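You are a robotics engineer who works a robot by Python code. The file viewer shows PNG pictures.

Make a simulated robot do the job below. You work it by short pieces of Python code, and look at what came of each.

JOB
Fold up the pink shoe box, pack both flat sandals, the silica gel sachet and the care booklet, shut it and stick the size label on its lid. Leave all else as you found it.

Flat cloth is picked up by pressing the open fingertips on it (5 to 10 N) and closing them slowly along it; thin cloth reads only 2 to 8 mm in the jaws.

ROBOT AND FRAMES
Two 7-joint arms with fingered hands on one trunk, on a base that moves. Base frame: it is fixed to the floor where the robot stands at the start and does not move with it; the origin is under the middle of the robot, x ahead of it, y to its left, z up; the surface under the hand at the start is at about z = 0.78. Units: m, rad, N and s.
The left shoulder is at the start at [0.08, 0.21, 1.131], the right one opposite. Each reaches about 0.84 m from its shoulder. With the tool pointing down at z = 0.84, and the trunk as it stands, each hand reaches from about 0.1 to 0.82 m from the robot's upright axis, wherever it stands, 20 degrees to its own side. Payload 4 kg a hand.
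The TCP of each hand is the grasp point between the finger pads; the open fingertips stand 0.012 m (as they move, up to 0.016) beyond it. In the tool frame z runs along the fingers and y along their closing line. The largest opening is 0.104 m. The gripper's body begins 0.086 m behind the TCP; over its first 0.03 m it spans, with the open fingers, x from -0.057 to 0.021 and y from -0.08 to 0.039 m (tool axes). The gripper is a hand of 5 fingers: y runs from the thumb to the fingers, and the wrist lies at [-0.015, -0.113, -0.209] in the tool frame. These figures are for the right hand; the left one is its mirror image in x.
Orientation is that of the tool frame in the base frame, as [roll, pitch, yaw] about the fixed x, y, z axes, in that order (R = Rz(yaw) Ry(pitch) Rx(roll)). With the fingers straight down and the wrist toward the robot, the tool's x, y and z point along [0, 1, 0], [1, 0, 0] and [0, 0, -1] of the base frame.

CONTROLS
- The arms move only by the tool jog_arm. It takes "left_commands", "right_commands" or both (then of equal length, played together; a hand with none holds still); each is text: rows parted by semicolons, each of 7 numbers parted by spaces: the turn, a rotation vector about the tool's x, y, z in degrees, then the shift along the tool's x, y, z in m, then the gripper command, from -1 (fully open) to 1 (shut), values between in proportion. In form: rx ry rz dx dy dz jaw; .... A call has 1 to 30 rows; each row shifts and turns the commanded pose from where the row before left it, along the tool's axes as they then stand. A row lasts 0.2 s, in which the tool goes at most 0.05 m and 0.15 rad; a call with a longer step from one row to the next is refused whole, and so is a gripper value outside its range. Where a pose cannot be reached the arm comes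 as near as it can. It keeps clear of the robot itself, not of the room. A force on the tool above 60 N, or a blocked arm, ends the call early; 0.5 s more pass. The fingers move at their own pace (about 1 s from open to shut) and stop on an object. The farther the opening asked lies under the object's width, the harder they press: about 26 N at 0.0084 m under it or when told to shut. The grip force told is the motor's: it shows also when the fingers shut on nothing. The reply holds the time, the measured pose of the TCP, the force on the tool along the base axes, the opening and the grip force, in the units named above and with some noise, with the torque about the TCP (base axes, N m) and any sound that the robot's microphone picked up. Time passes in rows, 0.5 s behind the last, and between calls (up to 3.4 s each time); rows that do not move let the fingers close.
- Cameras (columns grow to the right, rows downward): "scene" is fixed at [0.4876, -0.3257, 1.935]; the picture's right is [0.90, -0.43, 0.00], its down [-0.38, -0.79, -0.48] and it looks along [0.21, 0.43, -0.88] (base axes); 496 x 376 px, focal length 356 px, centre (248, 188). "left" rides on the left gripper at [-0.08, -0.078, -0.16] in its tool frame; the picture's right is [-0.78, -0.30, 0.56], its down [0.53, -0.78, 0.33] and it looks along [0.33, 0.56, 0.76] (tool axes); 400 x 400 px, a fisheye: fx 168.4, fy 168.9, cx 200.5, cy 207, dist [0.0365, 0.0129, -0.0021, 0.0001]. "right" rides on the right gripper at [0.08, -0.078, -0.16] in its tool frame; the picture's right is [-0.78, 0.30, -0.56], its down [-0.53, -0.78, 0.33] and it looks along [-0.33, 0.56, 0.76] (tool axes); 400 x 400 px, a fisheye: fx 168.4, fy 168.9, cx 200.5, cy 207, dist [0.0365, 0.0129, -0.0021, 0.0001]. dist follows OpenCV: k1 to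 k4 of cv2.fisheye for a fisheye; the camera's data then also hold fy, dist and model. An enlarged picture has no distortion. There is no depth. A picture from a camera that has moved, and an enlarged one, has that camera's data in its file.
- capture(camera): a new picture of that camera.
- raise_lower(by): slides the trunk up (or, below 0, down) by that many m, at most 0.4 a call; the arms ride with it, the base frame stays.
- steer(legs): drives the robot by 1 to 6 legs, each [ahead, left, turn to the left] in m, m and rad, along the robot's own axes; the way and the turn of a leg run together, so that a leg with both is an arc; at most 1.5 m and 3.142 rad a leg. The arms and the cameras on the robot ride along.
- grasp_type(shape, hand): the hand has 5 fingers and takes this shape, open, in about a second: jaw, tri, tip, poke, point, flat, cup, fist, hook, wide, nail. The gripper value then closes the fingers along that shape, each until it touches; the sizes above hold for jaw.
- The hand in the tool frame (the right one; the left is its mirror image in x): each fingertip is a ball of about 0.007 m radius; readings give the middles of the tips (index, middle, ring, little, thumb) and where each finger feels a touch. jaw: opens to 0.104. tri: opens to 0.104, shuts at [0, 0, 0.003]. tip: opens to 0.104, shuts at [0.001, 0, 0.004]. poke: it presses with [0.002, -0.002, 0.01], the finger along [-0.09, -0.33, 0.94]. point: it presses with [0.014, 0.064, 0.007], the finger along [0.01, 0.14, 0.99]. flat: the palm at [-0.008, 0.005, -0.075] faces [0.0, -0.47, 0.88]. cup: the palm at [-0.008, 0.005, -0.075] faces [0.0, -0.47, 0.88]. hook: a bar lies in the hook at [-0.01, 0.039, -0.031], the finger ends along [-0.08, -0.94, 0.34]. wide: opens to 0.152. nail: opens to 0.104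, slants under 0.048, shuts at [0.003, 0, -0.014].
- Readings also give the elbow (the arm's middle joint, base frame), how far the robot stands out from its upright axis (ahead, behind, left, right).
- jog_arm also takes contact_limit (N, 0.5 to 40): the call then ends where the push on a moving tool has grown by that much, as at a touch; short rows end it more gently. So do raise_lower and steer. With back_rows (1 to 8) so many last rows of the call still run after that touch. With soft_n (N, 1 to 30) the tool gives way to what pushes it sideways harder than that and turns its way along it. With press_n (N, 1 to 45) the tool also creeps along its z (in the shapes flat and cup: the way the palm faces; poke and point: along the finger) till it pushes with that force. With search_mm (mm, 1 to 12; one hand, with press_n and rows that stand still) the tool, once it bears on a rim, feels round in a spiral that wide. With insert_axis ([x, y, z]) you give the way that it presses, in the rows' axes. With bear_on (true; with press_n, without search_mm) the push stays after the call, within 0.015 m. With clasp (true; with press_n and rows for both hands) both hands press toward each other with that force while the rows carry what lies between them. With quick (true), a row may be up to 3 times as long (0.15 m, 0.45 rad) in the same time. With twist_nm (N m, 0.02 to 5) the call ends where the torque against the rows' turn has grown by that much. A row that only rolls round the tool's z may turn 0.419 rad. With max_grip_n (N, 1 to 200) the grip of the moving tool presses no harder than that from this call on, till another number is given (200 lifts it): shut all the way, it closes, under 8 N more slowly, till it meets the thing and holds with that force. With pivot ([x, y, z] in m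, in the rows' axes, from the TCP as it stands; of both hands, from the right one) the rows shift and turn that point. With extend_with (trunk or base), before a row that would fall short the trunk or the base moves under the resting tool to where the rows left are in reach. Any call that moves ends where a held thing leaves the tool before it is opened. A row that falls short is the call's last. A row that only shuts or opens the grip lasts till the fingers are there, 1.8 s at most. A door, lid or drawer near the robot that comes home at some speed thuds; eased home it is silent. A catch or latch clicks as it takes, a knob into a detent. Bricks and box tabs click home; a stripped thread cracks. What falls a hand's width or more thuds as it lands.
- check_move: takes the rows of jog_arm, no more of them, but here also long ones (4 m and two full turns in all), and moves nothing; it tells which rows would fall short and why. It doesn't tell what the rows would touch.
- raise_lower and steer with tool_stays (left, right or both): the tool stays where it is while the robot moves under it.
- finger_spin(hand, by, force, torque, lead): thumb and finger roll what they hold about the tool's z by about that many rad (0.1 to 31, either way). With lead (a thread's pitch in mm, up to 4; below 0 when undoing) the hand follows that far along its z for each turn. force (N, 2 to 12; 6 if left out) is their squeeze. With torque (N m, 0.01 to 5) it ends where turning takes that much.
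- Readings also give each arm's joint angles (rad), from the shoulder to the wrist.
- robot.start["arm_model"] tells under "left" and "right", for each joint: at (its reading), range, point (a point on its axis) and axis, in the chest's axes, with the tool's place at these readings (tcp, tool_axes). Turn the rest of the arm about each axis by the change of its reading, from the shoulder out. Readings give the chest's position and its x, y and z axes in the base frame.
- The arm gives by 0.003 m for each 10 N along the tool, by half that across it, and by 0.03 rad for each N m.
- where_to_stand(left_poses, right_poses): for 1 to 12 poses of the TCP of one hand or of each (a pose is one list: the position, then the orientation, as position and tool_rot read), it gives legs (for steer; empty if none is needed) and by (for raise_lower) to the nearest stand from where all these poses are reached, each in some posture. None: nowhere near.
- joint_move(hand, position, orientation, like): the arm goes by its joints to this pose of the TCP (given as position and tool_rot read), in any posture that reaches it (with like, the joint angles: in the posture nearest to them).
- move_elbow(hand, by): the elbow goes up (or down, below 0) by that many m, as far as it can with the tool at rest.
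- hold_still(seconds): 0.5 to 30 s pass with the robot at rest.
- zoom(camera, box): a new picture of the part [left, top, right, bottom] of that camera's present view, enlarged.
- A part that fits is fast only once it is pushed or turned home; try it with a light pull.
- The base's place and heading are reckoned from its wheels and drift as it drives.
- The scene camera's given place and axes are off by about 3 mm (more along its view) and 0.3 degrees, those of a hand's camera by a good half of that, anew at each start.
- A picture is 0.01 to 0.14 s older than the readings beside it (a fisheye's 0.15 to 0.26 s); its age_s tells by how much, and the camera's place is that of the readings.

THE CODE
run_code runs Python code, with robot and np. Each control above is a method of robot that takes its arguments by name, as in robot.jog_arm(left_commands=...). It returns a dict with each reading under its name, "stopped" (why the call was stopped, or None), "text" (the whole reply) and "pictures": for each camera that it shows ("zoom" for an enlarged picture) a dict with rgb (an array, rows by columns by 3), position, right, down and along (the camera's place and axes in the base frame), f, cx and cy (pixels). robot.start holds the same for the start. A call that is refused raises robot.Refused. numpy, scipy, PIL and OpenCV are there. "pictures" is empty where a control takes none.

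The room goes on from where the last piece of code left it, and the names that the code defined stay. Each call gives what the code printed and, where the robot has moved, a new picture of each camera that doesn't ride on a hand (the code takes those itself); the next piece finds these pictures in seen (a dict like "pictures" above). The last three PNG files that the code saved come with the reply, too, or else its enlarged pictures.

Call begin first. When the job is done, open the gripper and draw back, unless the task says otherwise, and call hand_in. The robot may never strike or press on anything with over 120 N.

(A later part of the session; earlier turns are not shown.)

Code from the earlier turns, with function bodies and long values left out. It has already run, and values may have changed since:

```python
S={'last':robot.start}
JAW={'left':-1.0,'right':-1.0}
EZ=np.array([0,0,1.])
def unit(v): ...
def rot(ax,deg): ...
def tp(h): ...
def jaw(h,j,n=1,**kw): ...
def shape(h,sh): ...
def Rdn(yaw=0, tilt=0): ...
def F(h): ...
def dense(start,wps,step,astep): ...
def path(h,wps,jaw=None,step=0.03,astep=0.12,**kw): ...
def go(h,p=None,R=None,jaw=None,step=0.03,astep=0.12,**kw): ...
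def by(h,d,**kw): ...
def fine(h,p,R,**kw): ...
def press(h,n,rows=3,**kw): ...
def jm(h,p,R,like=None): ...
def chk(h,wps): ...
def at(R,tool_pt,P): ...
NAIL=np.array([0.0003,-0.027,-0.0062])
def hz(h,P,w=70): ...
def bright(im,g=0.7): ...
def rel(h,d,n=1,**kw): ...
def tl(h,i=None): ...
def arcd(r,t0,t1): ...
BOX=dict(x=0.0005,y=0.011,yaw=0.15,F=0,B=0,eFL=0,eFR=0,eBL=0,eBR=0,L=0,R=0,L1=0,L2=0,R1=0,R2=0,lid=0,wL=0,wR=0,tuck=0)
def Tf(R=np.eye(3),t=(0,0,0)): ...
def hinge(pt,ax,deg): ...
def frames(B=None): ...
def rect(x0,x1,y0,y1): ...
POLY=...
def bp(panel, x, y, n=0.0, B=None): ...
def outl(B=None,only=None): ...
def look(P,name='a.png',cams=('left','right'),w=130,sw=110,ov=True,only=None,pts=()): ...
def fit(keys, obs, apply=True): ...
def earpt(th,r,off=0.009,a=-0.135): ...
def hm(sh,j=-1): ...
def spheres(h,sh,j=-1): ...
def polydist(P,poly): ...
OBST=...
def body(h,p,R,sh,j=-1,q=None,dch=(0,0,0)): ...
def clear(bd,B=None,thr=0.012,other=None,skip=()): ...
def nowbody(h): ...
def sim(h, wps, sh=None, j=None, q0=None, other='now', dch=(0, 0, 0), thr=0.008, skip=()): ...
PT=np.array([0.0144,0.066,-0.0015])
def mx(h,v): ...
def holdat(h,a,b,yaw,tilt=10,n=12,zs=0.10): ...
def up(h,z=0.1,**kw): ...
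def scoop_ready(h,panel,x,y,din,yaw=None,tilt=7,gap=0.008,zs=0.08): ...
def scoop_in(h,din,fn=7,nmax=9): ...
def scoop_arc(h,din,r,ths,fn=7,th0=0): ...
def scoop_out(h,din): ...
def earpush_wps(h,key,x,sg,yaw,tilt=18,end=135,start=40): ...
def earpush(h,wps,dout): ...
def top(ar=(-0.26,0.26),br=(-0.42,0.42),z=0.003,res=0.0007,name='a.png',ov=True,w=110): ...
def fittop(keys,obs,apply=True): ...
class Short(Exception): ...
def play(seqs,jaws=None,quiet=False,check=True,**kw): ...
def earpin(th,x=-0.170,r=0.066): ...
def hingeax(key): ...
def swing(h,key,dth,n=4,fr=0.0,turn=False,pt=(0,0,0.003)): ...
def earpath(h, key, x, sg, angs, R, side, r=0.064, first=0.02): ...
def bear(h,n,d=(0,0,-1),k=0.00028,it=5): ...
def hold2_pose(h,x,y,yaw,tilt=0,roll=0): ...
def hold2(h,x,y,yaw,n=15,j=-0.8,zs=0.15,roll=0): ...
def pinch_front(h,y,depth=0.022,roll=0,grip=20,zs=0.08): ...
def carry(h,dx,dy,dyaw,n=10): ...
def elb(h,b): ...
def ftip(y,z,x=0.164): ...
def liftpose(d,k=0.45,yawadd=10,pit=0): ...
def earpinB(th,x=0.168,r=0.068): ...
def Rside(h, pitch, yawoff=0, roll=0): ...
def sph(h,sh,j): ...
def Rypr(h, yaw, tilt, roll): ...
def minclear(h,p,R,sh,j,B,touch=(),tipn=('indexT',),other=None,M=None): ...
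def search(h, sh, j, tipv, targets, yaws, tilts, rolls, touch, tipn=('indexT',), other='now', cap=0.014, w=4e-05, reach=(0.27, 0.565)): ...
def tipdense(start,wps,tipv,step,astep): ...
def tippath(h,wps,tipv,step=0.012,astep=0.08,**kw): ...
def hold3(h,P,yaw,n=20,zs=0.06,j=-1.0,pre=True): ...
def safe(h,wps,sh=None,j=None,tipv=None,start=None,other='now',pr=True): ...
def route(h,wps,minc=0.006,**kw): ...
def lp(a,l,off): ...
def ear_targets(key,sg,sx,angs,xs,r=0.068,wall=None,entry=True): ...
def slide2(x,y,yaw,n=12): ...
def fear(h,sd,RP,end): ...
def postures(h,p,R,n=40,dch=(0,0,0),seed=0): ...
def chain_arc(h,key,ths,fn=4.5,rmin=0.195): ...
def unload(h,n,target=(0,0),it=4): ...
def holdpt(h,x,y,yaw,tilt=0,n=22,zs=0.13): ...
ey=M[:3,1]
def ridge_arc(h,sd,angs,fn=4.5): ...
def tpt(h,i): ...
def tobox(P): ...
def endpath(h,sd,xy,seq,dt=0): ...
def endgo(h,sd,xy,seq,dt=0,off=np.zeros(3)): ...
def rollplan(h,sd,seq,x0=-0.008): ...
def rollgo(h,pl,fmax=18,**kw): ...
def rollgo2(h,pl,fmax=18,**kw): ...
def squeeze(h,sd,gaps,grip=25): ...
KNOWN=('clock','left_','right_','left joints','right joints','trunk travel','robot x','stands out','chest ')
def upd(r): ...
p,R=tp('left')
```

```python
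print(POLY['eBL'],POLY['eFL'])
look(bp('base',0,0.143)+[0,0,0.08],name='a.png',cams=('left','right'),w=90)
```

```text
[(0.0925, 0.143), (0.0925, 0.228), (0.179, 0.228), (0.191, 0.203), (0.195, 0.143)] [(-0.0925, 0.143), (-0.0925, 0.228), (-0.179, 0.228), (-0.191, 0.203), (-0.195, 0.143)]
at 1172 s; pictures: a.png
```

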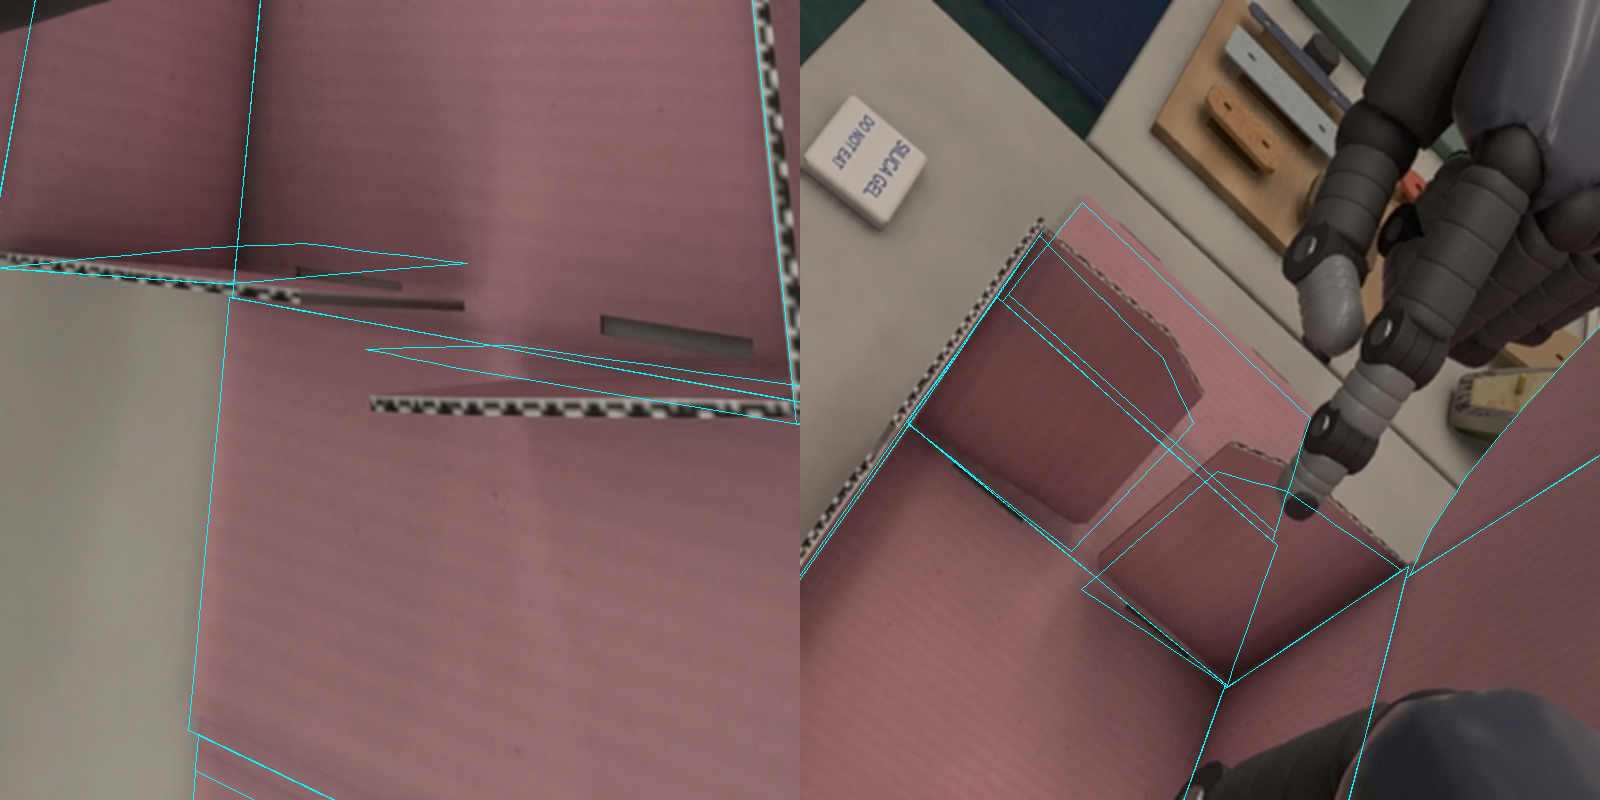

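```python
fit(['eFL','eBL'],[('left','eFL',-0.179,0.228,371,404),('left','eBL',0.179,0.228,299,300),('right','eFL',-0.179,0.228,1202,395),('right','eBL',0.179,0.228,1230,442)])
M=frames()['base']; ex=M[:3,0]; ey=M[:3,1]
for yaw in (65,75,55):
  for y in (-0.01,0.0):
    R=Rdn(yaw+BOX['yaw'],0); P=at(R,mx('right',PT),bp('base',0,y)+[0,0,0.0085]); print(yaw,y,end=' '); sim('right',[(P,R)],'point',-1,other=None,thr=0.025,skip=('base','table'))
Rl=Rdn(-90+BOX['yaw'],7); wps=[]
for a in [0,30,60,90]:
    B=dict(BOX);B.update(L1=a/2,L2=a/2); wps.append((at(Rl,mx('left',NAIL),bp('L2',0,0.3685,-0.002,B)),Rl,dict(L1=a/2,L2=a/2)))
q=sim('left',wps,'nail',0.1,thr=0.03,other=None,skip=('table',))
q=sim('left',endpath('left','L',(0,0.3517),[(0,98),(30,103),(60,112),(91,125),(91,140)]),'nail',1,q0=q,other=None,skip=('L2',),thr=0.02)
```

```text
{'eFL': np.float64(80.7678), 'eBL': np.float64(92.5015)} resid [-3.  4.  5.  4. -3. 12. -8. 10.]
65 -0.01 [-0.058 -0.061  0.008]  q [ 0.8  0.8 -1.6  1.5  1.1 -0.9 -0.5]  ['eFR/palm 17', 'eBR/palm 21', 'R/palm 5', 'R1/palm 2', 'R2/palm 2']
65 0.0 [-0.058 -0.051  0.008]  q [ 0.8  0.8 -1.6  1.5  1.1 -0.9 -0.5]  ['eFR/palm 23', 'R/palm 12', 'R1/palm 7', 'R2/palm 7']
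75 -0.01 [-0.046 -0.063  0.008]  q [ 0.7  0.9 -1.6  1.4  1.3 -0.9 -0.8]  ['eFR/palm 19', 'eBR/palm 14', 'R/palm 6', 'R1/palm 2', 'R2/palm 2']
75 0.0 [-0.046 -0.053  0.008]  q [ 0.7  0.9 -1.5  1.4  1.3 -0.9 -0.8]  ['eBR/palm 19', 'R/palm 13', 'R1/palm 7', 'R2/palm 7']
55 -0.01 [-0.069 -0.057  0.008]  q [ 0.9  0.8 -1.7  1.6  0.9 -0.8 -0.2]  ['F/palm 23', 'eFR/palm 13', 'R/palm 7', 'R1/palm 3', 'R2/palm 3']
55 0.0 [-0.069 -0.047  0.008]  q [ 0.8  0.8 -1.7  1.6  0.8 -0.9 -0.2]  ['F/palm 23', 'eFR/palm 20', 'R/palm 15', 'R1/palm 9', 'R2/palm 9']
[-0.03   0.355 -0.003] {'L1': 0.0, 'L2': 0.0} q [ 0.8  1.  -1.1  0.5  1.6 -1.6 -2.1]  ['L2/thumbT -2']
[-0.03   0.342  0.051] {'L1': 15.0, 'L2': 15.0} q [ 0.9  1.  -1.2  0.7  1.7 -1.6 -1.9]  ['L2/thumbT -1']
[-0.032  0.304  0.092] {'L1': 30.0, 'L2': 30.0} q [ 0.9  1.1 -1.2  1.   1.7 -1.6 -1.7]  ['L2/thumbT 0']
[-0.033  0.25   0.109] {'L1': 45.0, 'L2': 45.0} q [ 0.9  1.  -1.2  1.1  1.7 -1.6 -1.5]  ['L2/thumbT 1']
[-0.032  0.264  0.083] {'L': 0, 'L1': 49.0, 'L2': 49.0} q [ 0.9  1.1 -1.4  1.2  1.6 -1.5 -1.4]  []
[-0.033  0.241  0.137] {'L': 30, 'L1': 36.5, 'L2': 36.5} q [ 0.9  1.2 -1.4  1.3  1.6 -1.5 -1.2]  []
[-0.034  0.188  0.174] {'L': 60, 'L1': 26.0, 'L2': 26.0} q [ 0.7  1.4 -1.5  1.4  1.6 -1.5 -0.9]  []
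[-0.037  0.113  0.18 ] {'L': 91, 'L1': 17.0, 'L2': 17.0} q [ 0.4  1.5 -1.6  1.3  1.5 -1.5 -0.6]  []
[-0.037  0.098  0.166] {'L': 91, 'L1': 24.5, 'L2': 24.5} q [ 0.1  1.5 -1.7  1.2  1.5 -1.6 -0.5]  []
at 1172 s; pictures: none, as the robot has not moved
```

```python
Rl=Rdn(-90+BOX['yaw'],7); E=bp('L2',0,0.3685); P=at(Rl,mx('left',NAIL),E+ey*0.008)
p,R=tp('left'); route('left',[(p+ey*0.10,R),(P+EZ*0.12,Rl)]); shape('left','nail'); jaw('left',0.1)
shape('right','point'); JAW['right']=-1.0
R=Rdn(65+BOX['yaw'],0); P=at(R,mx('right',PT),bp('base',0,0.008)+[0,0,0.0085])
route('right',[(P+EZ*0.17,R)])
holdpt('right',0.0,0.008,65,tilt=0,n=19)
look(bp('L2',0,0.33),name='a.png',cams=('scene','left'),sw=120,w=150)
```

```text
clear: ['56 wL/palm', '50 wL/palm']
clear: ['54 lid/palm']
clear: ['53 lid/palm', '15 base/indexT']
right hold [-0.4 -0.3 17.8] [-0.0408  0.0221  0.0068] [[0.0156, 0.067, 0.0041], None, None, None, None]
at 1198 s; pictures: scene, a.png
```

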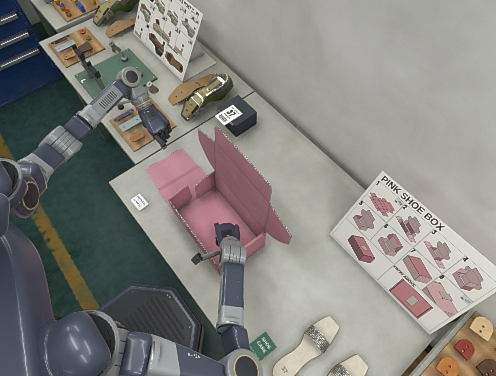

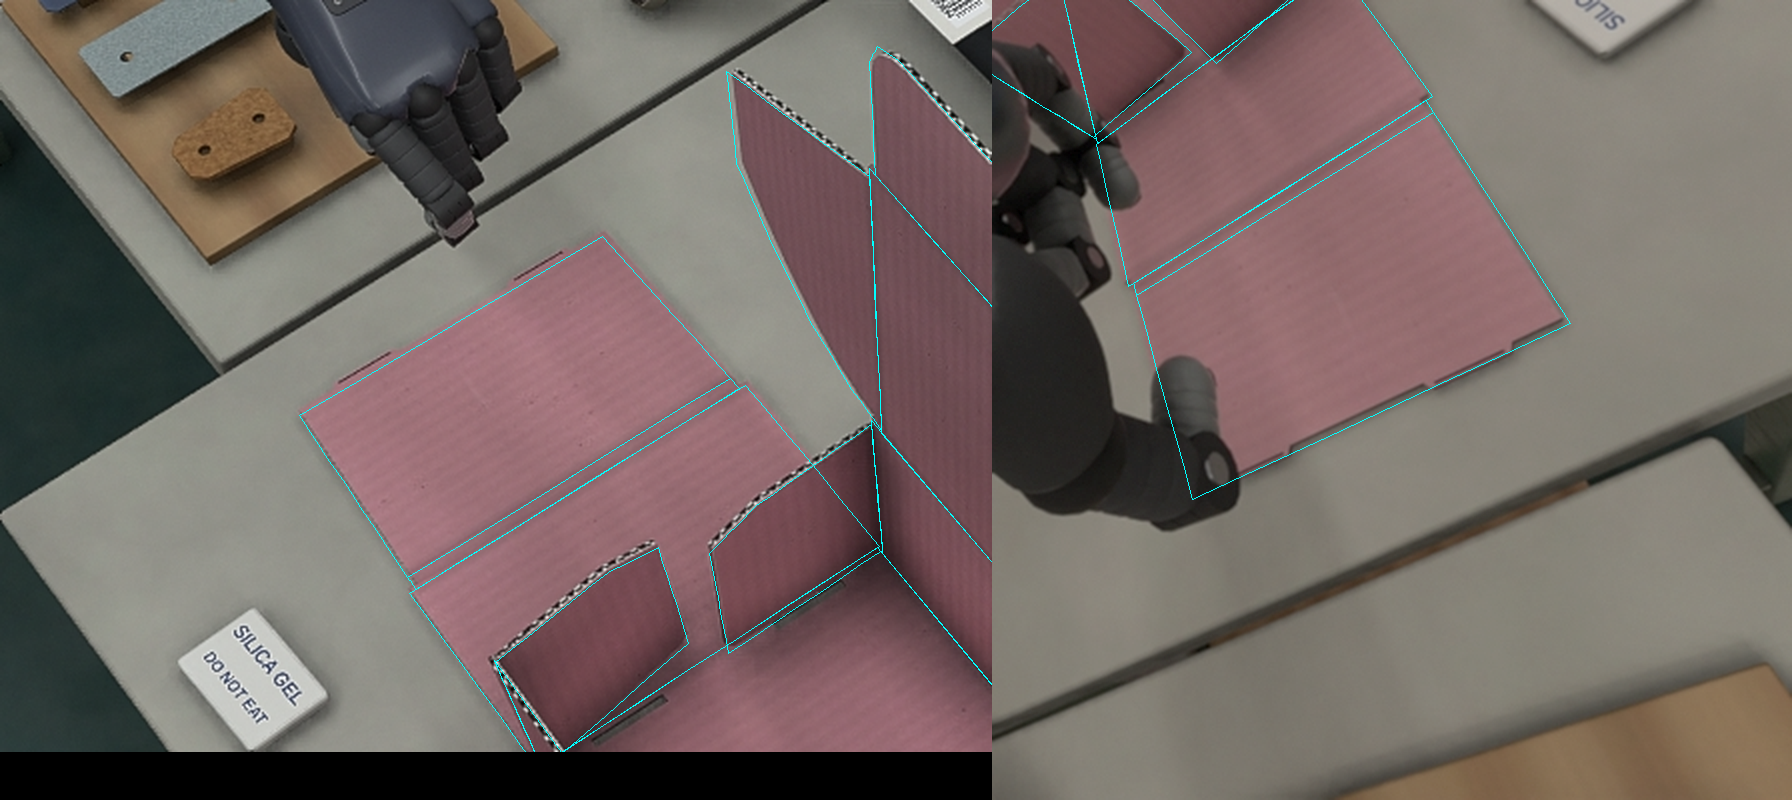

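```python
scoop_ready('left','L2',0,0.3685,-ey,zs=0.04)
ok=scoop_in('left',-ey,fn=6.5)
print(ok,F('left').round(1),F('right').round(1))
if ok: ok=chain_arc('left','L',[1.5,3.5,6,10,15],fn=6)
BOX.update(L=4,L1=11,L2=11)
look(bp('L2',0,0.33),name='a.png',cams=('scene','left'),sw=120,w=150)
```

```text
left tcp [-0.0287  0.3628 -0.0024] tip [-0.0285  0.3958  0.0078] F [-0.9  0.2  2.6] touch [None, None, None, None, [0.0035, -0.0345, -0.0071]]
in 6 left tcp [-0.0303  0.3494 -0.0027] tip [-0.0296  0.3828  0.0071] F [-0.6  7.9  2. ] touch [None, None, None, None, [0.0016, -0.0271, -0.0062]]
True [-0.6  7.9  2. ] [-1.1 -1.  18.3]
1.5 r 0.2156 Frad 8.0 Ftan 0.4 [0.0024, -0.0263, -0.0061]
3.5 r 0.2178 Frad 5.8 Ftan -1.1 [0.0027, -0.0242, -0.0062]
6 r 0.2188 Frad 5.3 Ftan 0.1 [0.0023, -0.0268, -0.0064]
10 r 0.2172 Frad 4.6 Ftan -0.6 [0.003, -0.0263, -0.0059]
15 r 0.2151 Frad 3.9 Ftan -0.6 [0.0025, -0.0261, -0.0056]
at 1215 s; pictures: scene, a.png
```

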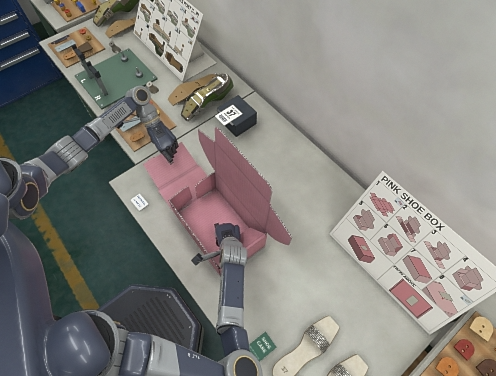

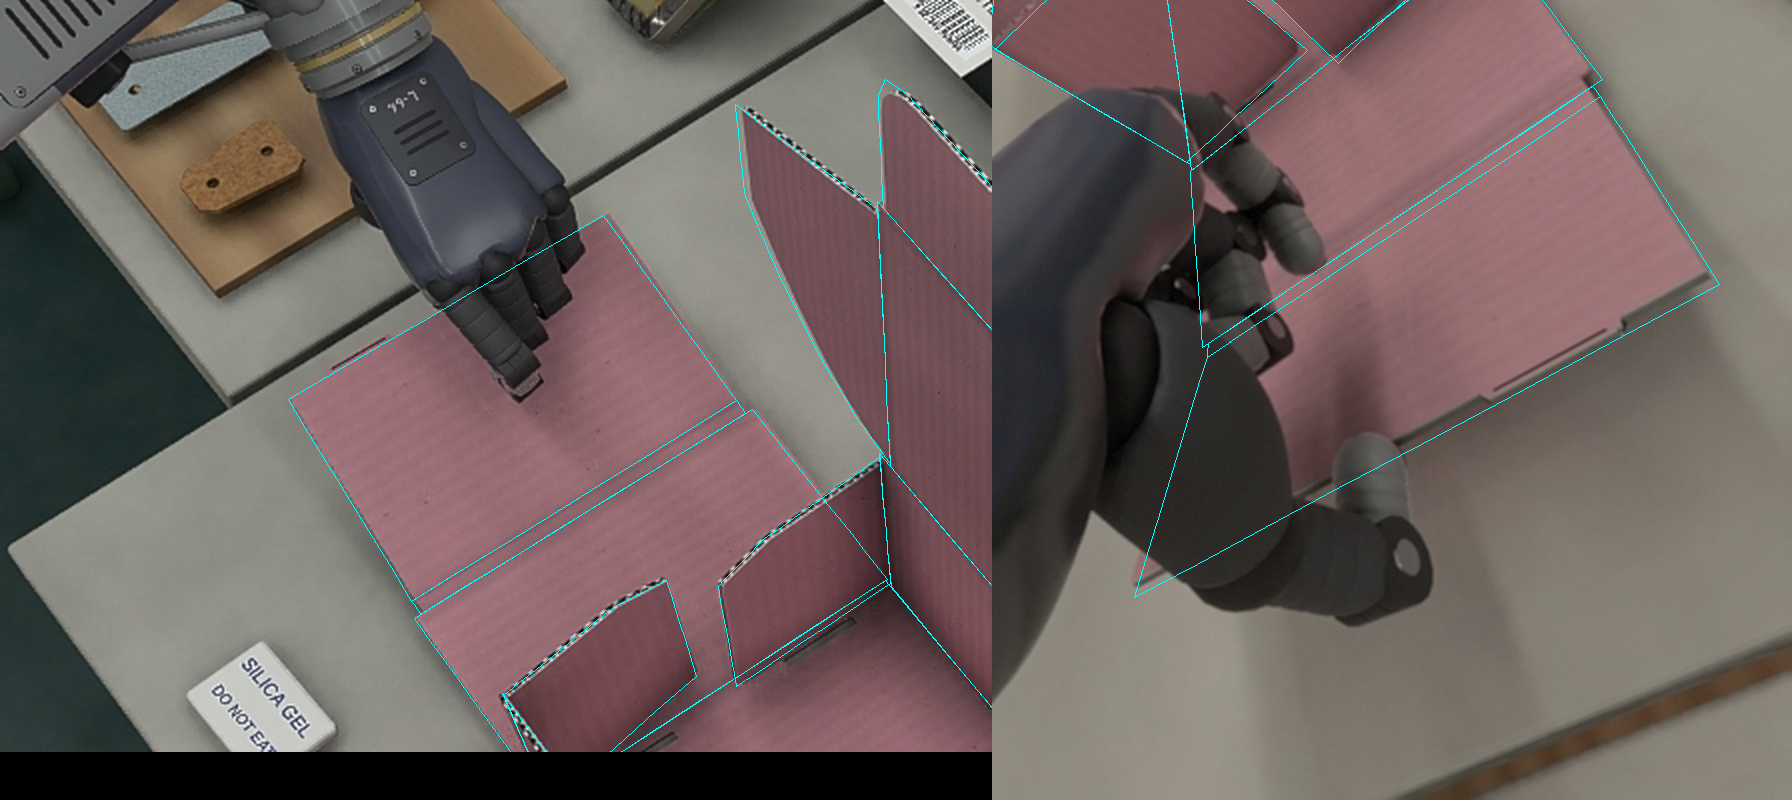

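```python
ok=ridge_arc('left','L',[33,38,44,50,56,62,68,74,80,86,92],fn=5)
print(F('right').round(1), tobox(tpt('left',4)) if ok else '')
BOX.update(L=0,L1=47,L2=47)
look(bp('L2',0,0.33),name='a.png',cams=('scene','left'),sw=120,w=150)
```

```text
29->33 r 0.1098 Frad 2.0 Ftan 1.8 [0.0026, -0.0256, -0.0057]
33->38 r 0.1104 Frad 3.9 Ftan 2.9 [0.0019, -0.0263, -0.0061]
38->44 r 0.1095 Frad -0.6 Ftan -0.0 None
lost
[-0.1 -2.1 18.6]
at 1218 s; pictures: scene, a.png
```

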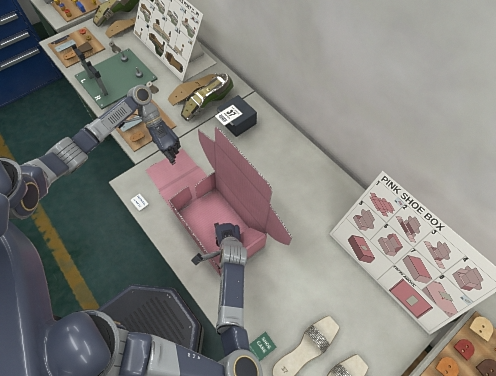

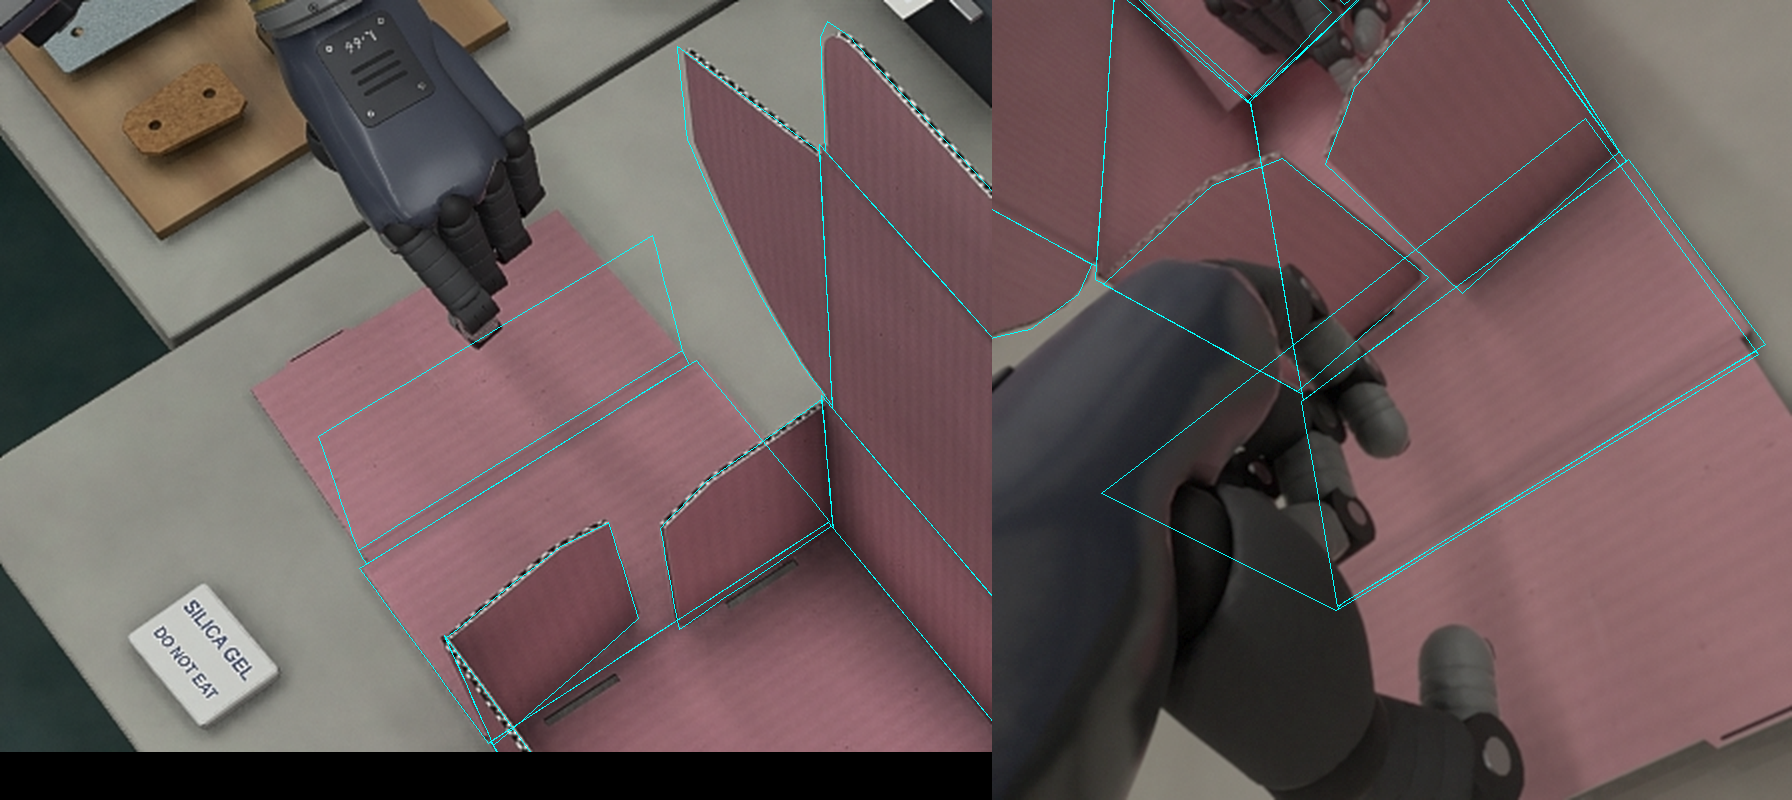

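```python
BOX.update(L=0,L1=5,L2=5)
look(bp('base',0.03,-0.13)+[0,0,0.03],name='b.png',cams=('left',),w=66)
look(bp('base',0.0,-0.10)+[0,0,0.05],name='a.png',cams=('scene','right'),sw=83,w=250)
print(F('right').round(1),S['last'].get('right_touch'))
```

```text
[-0.1 -2.1 18.6] [[0.0169, 0.0667, 0.0052], None, None, None, None]
at 1218 s; pictures: b.png, a.png
```

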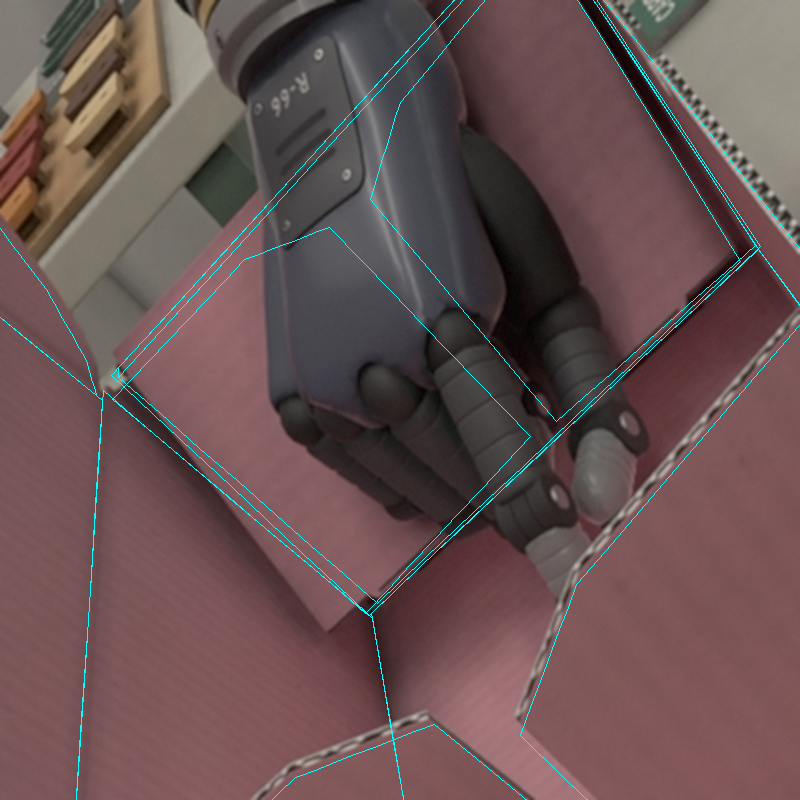

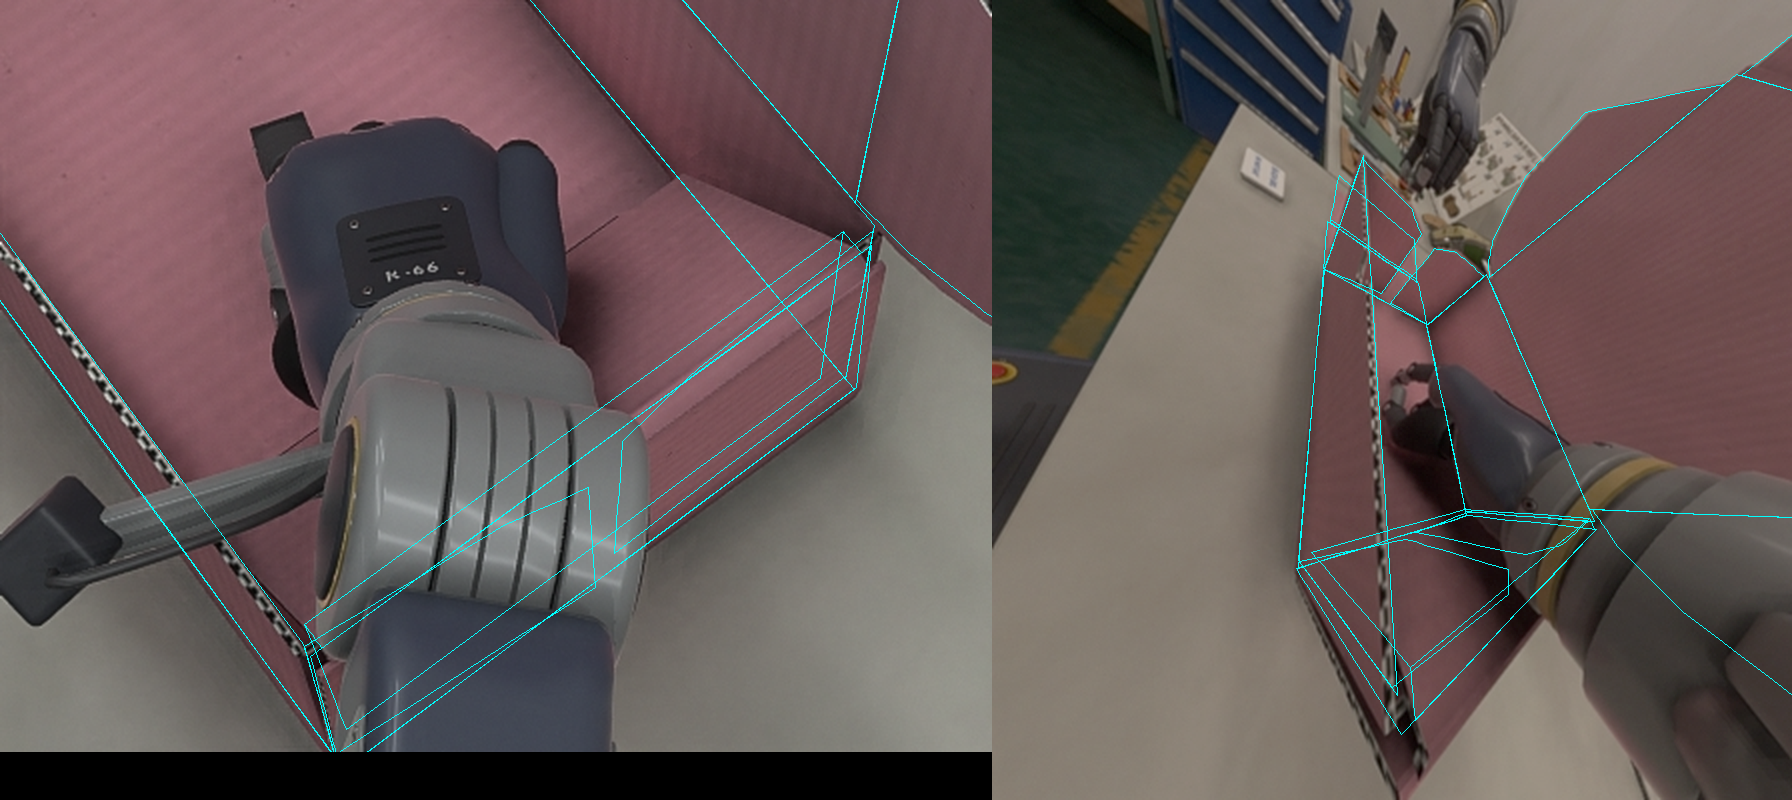

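```python
BOX.update(R=87,R1=72,R2=72)
p,R=tp('left'); go('left',p+ey*0.045+EZ*0.01,R)
look(bp('L2',0,0.33),name='a.png',cams=('scene','left'),sw=120,w=150)
```

```text
at 1219 s; pictures: scene, a.png
```

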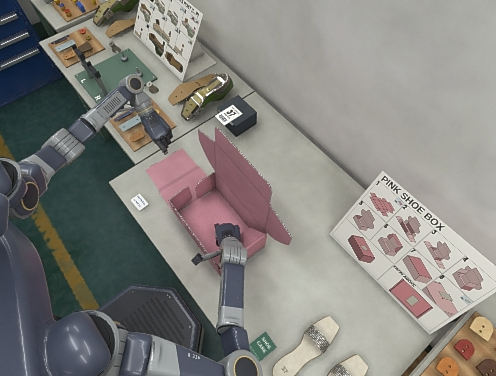

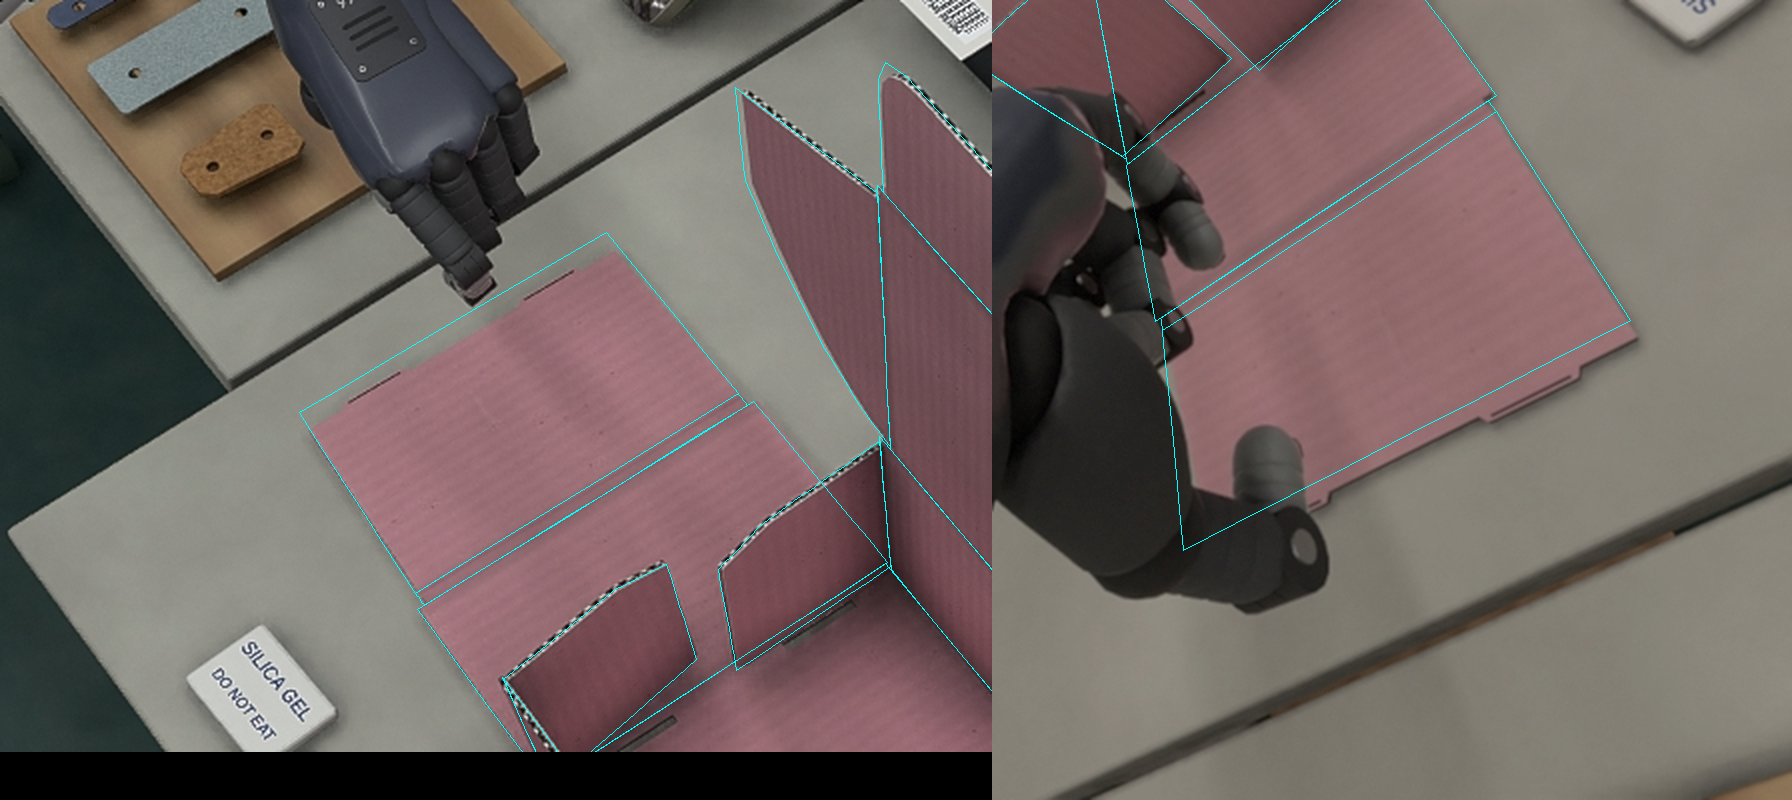

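```python
def ridge_arc(h,sd,angs,fn=7.5):
    sg=1 if sd=='L' else -1; B=dict(BOX); B[sd]=1
    o=bp(sd,0,sg*0.256,0,B)+frames()['base'][:3,1]*sg*0.003; ax=frames()['base'][:3,0]*sg; out=frames()['base'][:3,1]*sg
    def geo():
        p,R=tp(h); c=p+R@mx(h,NAIL); v=c-o; v-=ax*(v@ax); return v,unit(v),np.linalg.norm(v),F(h)-[0,0,0.7]
    for t1 in angs:
        for k in range(4):
            v,rad,r_,f=geo()
            if f@rad>fn-2 or r_<0.098: break
            rel(h,-rad*0.0015,2)
        v,rad,r_,f=geo(); th=np.degrees(np.arctan2(v[2],v@out))
        corr=np.clip((f@rad-fn)*0.0004,-0.001,0.001) if r_>0.098 else 0
        rel(h,rot(ax,t1-th)@v-v+rad*corr,3); v,rad,r_,f=geo()
        print('%.0f->%.0f'%(th,t1),'r %.4f Frad %.1f Ftan %.1f'%(r_,f@rad,-f@np.cross(ax,rad)),(S['last'].get(h+'_touch') or [None]*5)[4])
        if not S['last'].get(h+'_touch'): print('lost'); return False
    return True
BOX.update(L=0,L1=0,L2=0)
scoop_ready('left','L2',0,0.3685,-ey,zs=0.04)
ok=scoop_in('left',-ey,fn=6.5)
if ok: ok=chain_arc('left','L',[1.5,3.5,6,9,12],fn=7)
if ok: ok=ridge_arc('left','L',[27,31,35,39,44,49,54,60,66,72,78,84,90],fn=7.5)
print(F('right').round(1), tobox(tpt('left',4)) if ok else '')
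BOX.update(L=0,L1=47,L2=47)
look(bp('L2',0,0.33),name='a.png',cams=('scene','left'),sw=120,w=150)
```

```text
left tcp [-0.0281  0.3636 -0.0027] tip [-0.0275  0.3965  0.0079] F [0.3 0.4 3. ] touch [None, None, None, None, [0.0031, -0.0338, -0.0069]]
in 5 left tcp [-0.0295  0.3509 -0.0022] tip [-0.0299  0.3845  0.0081] F [0.5 9.  2.9] touch [None, None, None, None, [0.0022, -0.0271, -0.0068]]
1.5 r 0.2171 Frad 8.6 Ftan -1.1 [0.002, -0.026, -0.0049]
3.5 r 0.2171 Frad 9.0 Ftan 0.1 [0.0015, -0.0269, -0.0066]
6 r 0.2154 Frad 4.0 Ftan -0.5 [0.002, -0.0244, -0.007]
9 r 0.2164 Frad 4.9 Ftan -1.6 [0.0027, -0.0256, -0.0055]
12 r 0.2143 Frad 3.7 Ftan 0.1 [0.0031, -0.0264, -0.0063]
23->27 r 0.1051 Frad 10.1 Ftan 2.0 [0.0024, -0.0263, -0.0058]
27->31 r 0.1049 Frad 8.3 Ftan 1.2 [0.0025, -0.0254, -0.0076]
31->35 r 0.1050 Frad 7.5 Ftan 2.0 [0.0023, -0.0256, -0.006]
34->39 r 0.1052 Frad 7.6 Ftan 2.5 [0.0035, -0.0259, -0.0065]
39->44 r 0.1051 Frad 8.2 Ftan 3.0 [0.0021, -0.0253, -0.006]
45->49 r 0.1039 Frad 8.8 Ftan 2.9 [0.0021, -0.0258, -0.0059]
49->54 r 0.1043 Frad 6.6 Ftan 1.9 [0.0024, -0.0257, -0.0062]
54->60 r 0.1044 Frad 6.9 Ftan 2.4 [0.0019, -0.0258, -0.0057]
61->66 r 0.1048 Frad 9.8 Ftan 2.9 [0.0023, -0.0268, -0.0058]
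66->72 r 0.1066 Frad 7.3 Ftan 2.3 [0.0017, -0.0254, -0.006]
71->78 r 0.1054 Frad 5.6 Ftan 2.4 [0.0022, -0.0249, -0.0065]
78->84 r 0.1061 Frad 6.7 Ftan 1.6 [0.0035, -0.0263, -0.0062]
85->90 r 0.1066 Frad 7.9 Ftan 1.0 [0.002, -0.0268, -0.0066]
[-0.2 -0.8 16.9] [0.0028 0.2593 0.1104]
at 1250 s; pictures: scene, a.png
```

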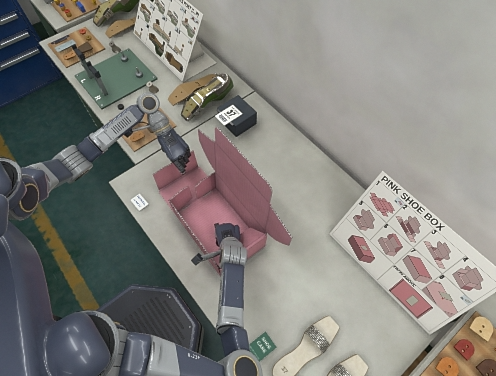

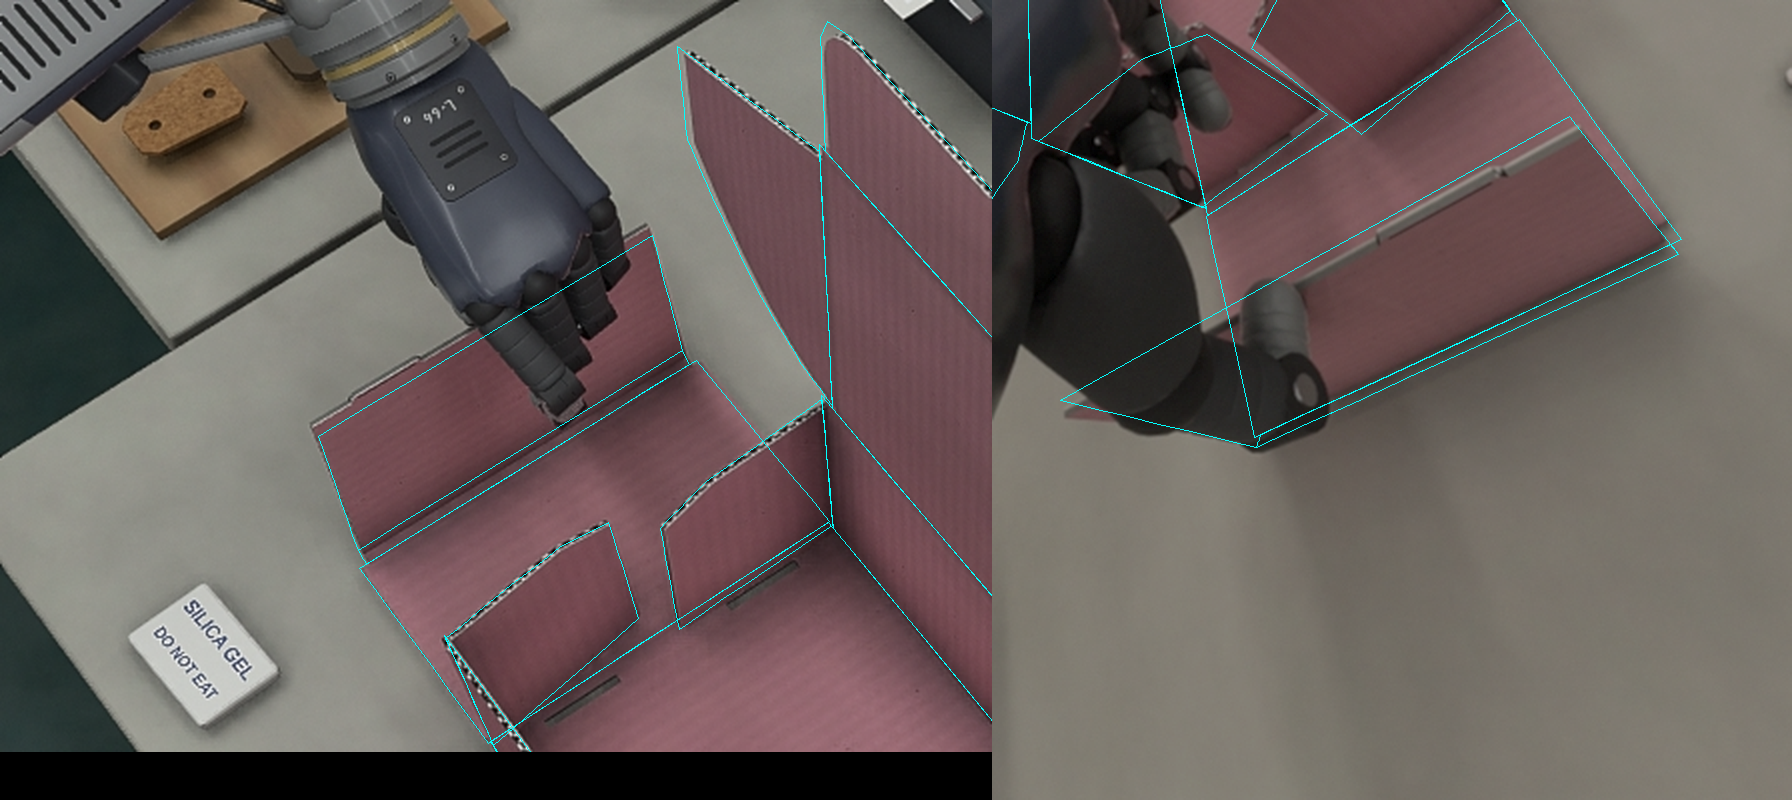

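```python
ok=ridge_arc('left','L',[96,102,108,114],fn=6.5)
if ok: ok=ridge_arc('left','L',[102,90,78,68],fn=3.0)
rel('left',EZ*0.012+ey*0.004,2); rel('left',EZ*0.025+ey*0.02,2)
BOX.update(L=0,L1=28,L2=28)
look(bp('L2',0,0.33),name='a.png',cams=('scene','left'),sw=120,w=150)
```

```text
90->96 r 0.1063 Frad 8.1 Ftan 0.7 [0.0035, -0.0267, -0.0057]
97->102 r 0.1075 Frad 6.6 Ftan 1.7 [0.0022, -0.028, -0.0065]
102->108 r 0.1080 Frad 6.4 Ftan 1.2 [0.0024, -0.0271, -0.0056]
108->114 r 0.1069 Frad 5.5 Ftan 1.7 [0.0032, -0.0266, -0.006]
115->102 r 0.1073 Frad 3.8 Ftan 0.9 [0.0032, -0.0292, -0.0059]
102->90 r 0.1059 Frad -0.5 Ftan 0.8 None
lost
at 1259 s; pictures: scene, a.png
```

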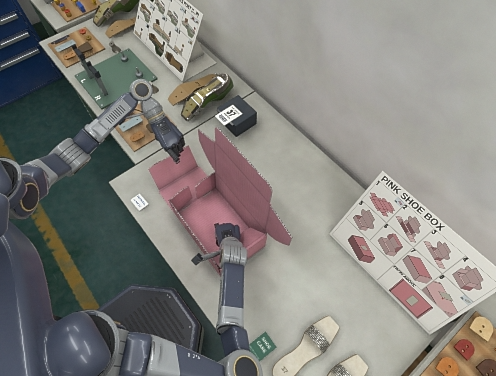

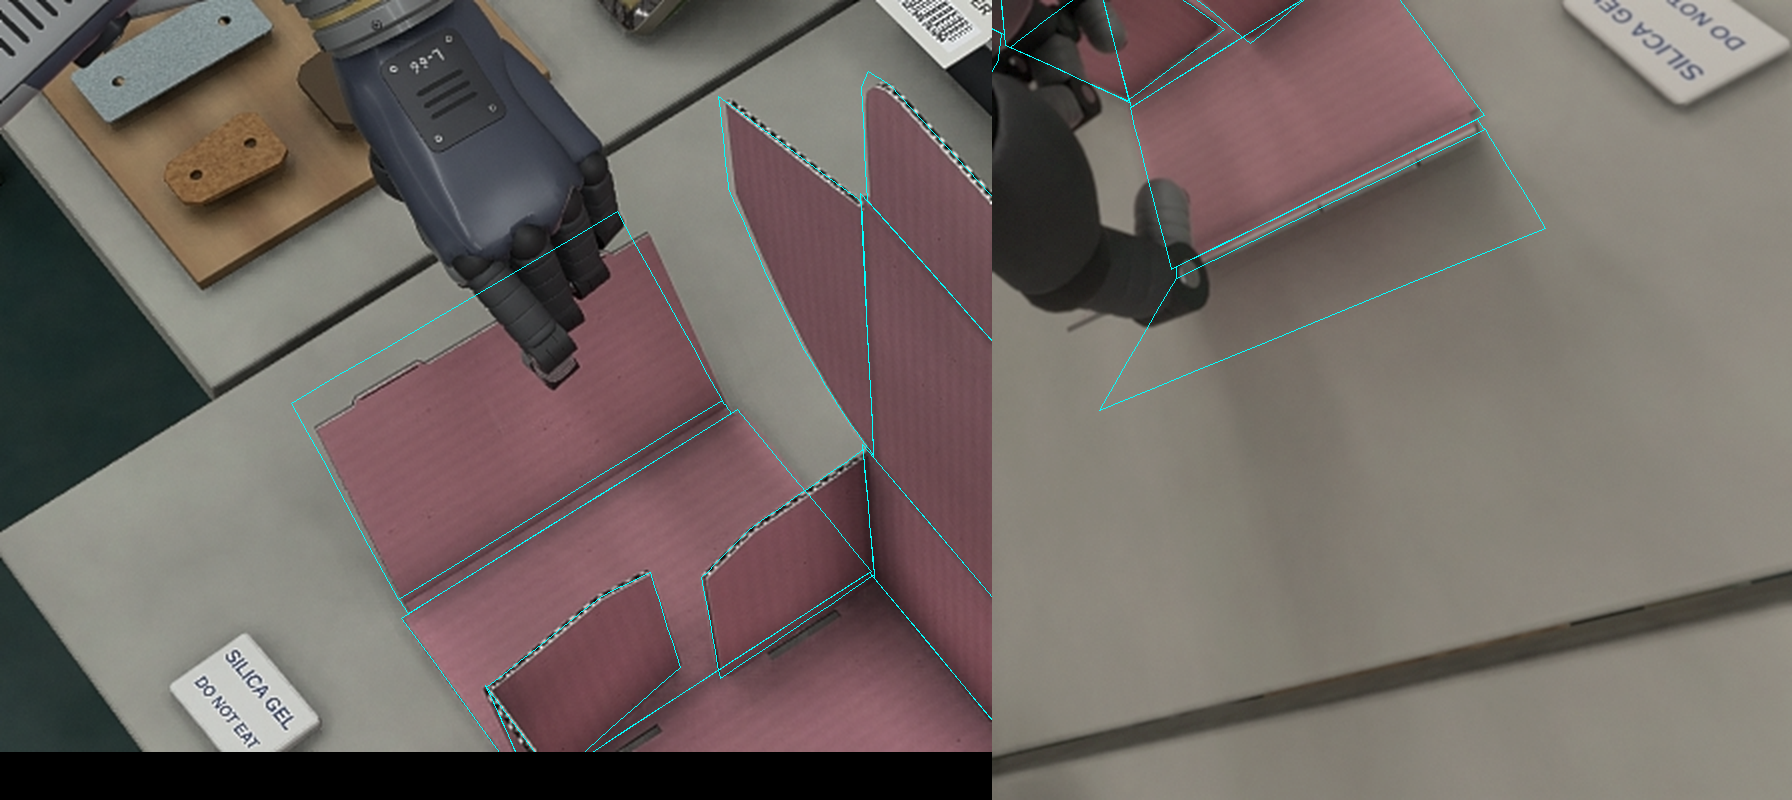

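```python
fit(['L1'],[('scene','L2',-0.083,0.3685,315,428),('scene','L2',0.083,0.3685,647,232),('left','L2',-0.083,0.3685,1476,128),('left','L2',0.083,0.3685,1068,330)])
phi=BOX['L1']+BOX['L2']; BOX.update(L1=phi/2,L2=phi/2); print(phi)
xyL=np.array([0.0,0.353])
w=endpath('left','L',xyL,[(0,phi)])[0]; P,R=w[:2]
q=sim('left',[(P-R[:,2]*0.04,R),(P,R)],'nail',0.1,thr=0.015)
route('left',[(P-R[:,2]*0.04,R)],minc=0.004); fine('left',P,R,step=0.01)
r=jaw('left',1,2,max_grip_n=14); print(r['left_finger_gap'],r['left_grasp_force'],r.get('left_touch'),F('left').round(1))
look(bp('L2',0,0.33),name='a.png',cams=('scene','left'),sw=120,w=150)
```

```text
{'L1': np.float64(43.9429)} resid [-0. -0. -1.  0.  1.  1. -5. -1.]
71.94290000000001
[-0.031  0.313  0.118]  q [ 0.9  1.  -0.9  0.8  1.6 -1.8 -1.8]  []
[-0.031  0.3    0.08 ]  q [ 0.9  1.  -1.   0.7  1.7 -1.7 -1.8]  ['L2/middleM -3']
clear: ['26 L2/thumbT']
0.0003 14.2 [[0.0009, -0.002, -0.0088], None, None, None, [-0.0031, -0.0061, -0.0163]] [-1.1 -0.6  0.3]
at 1266 s; pictures: scene, a.png
```

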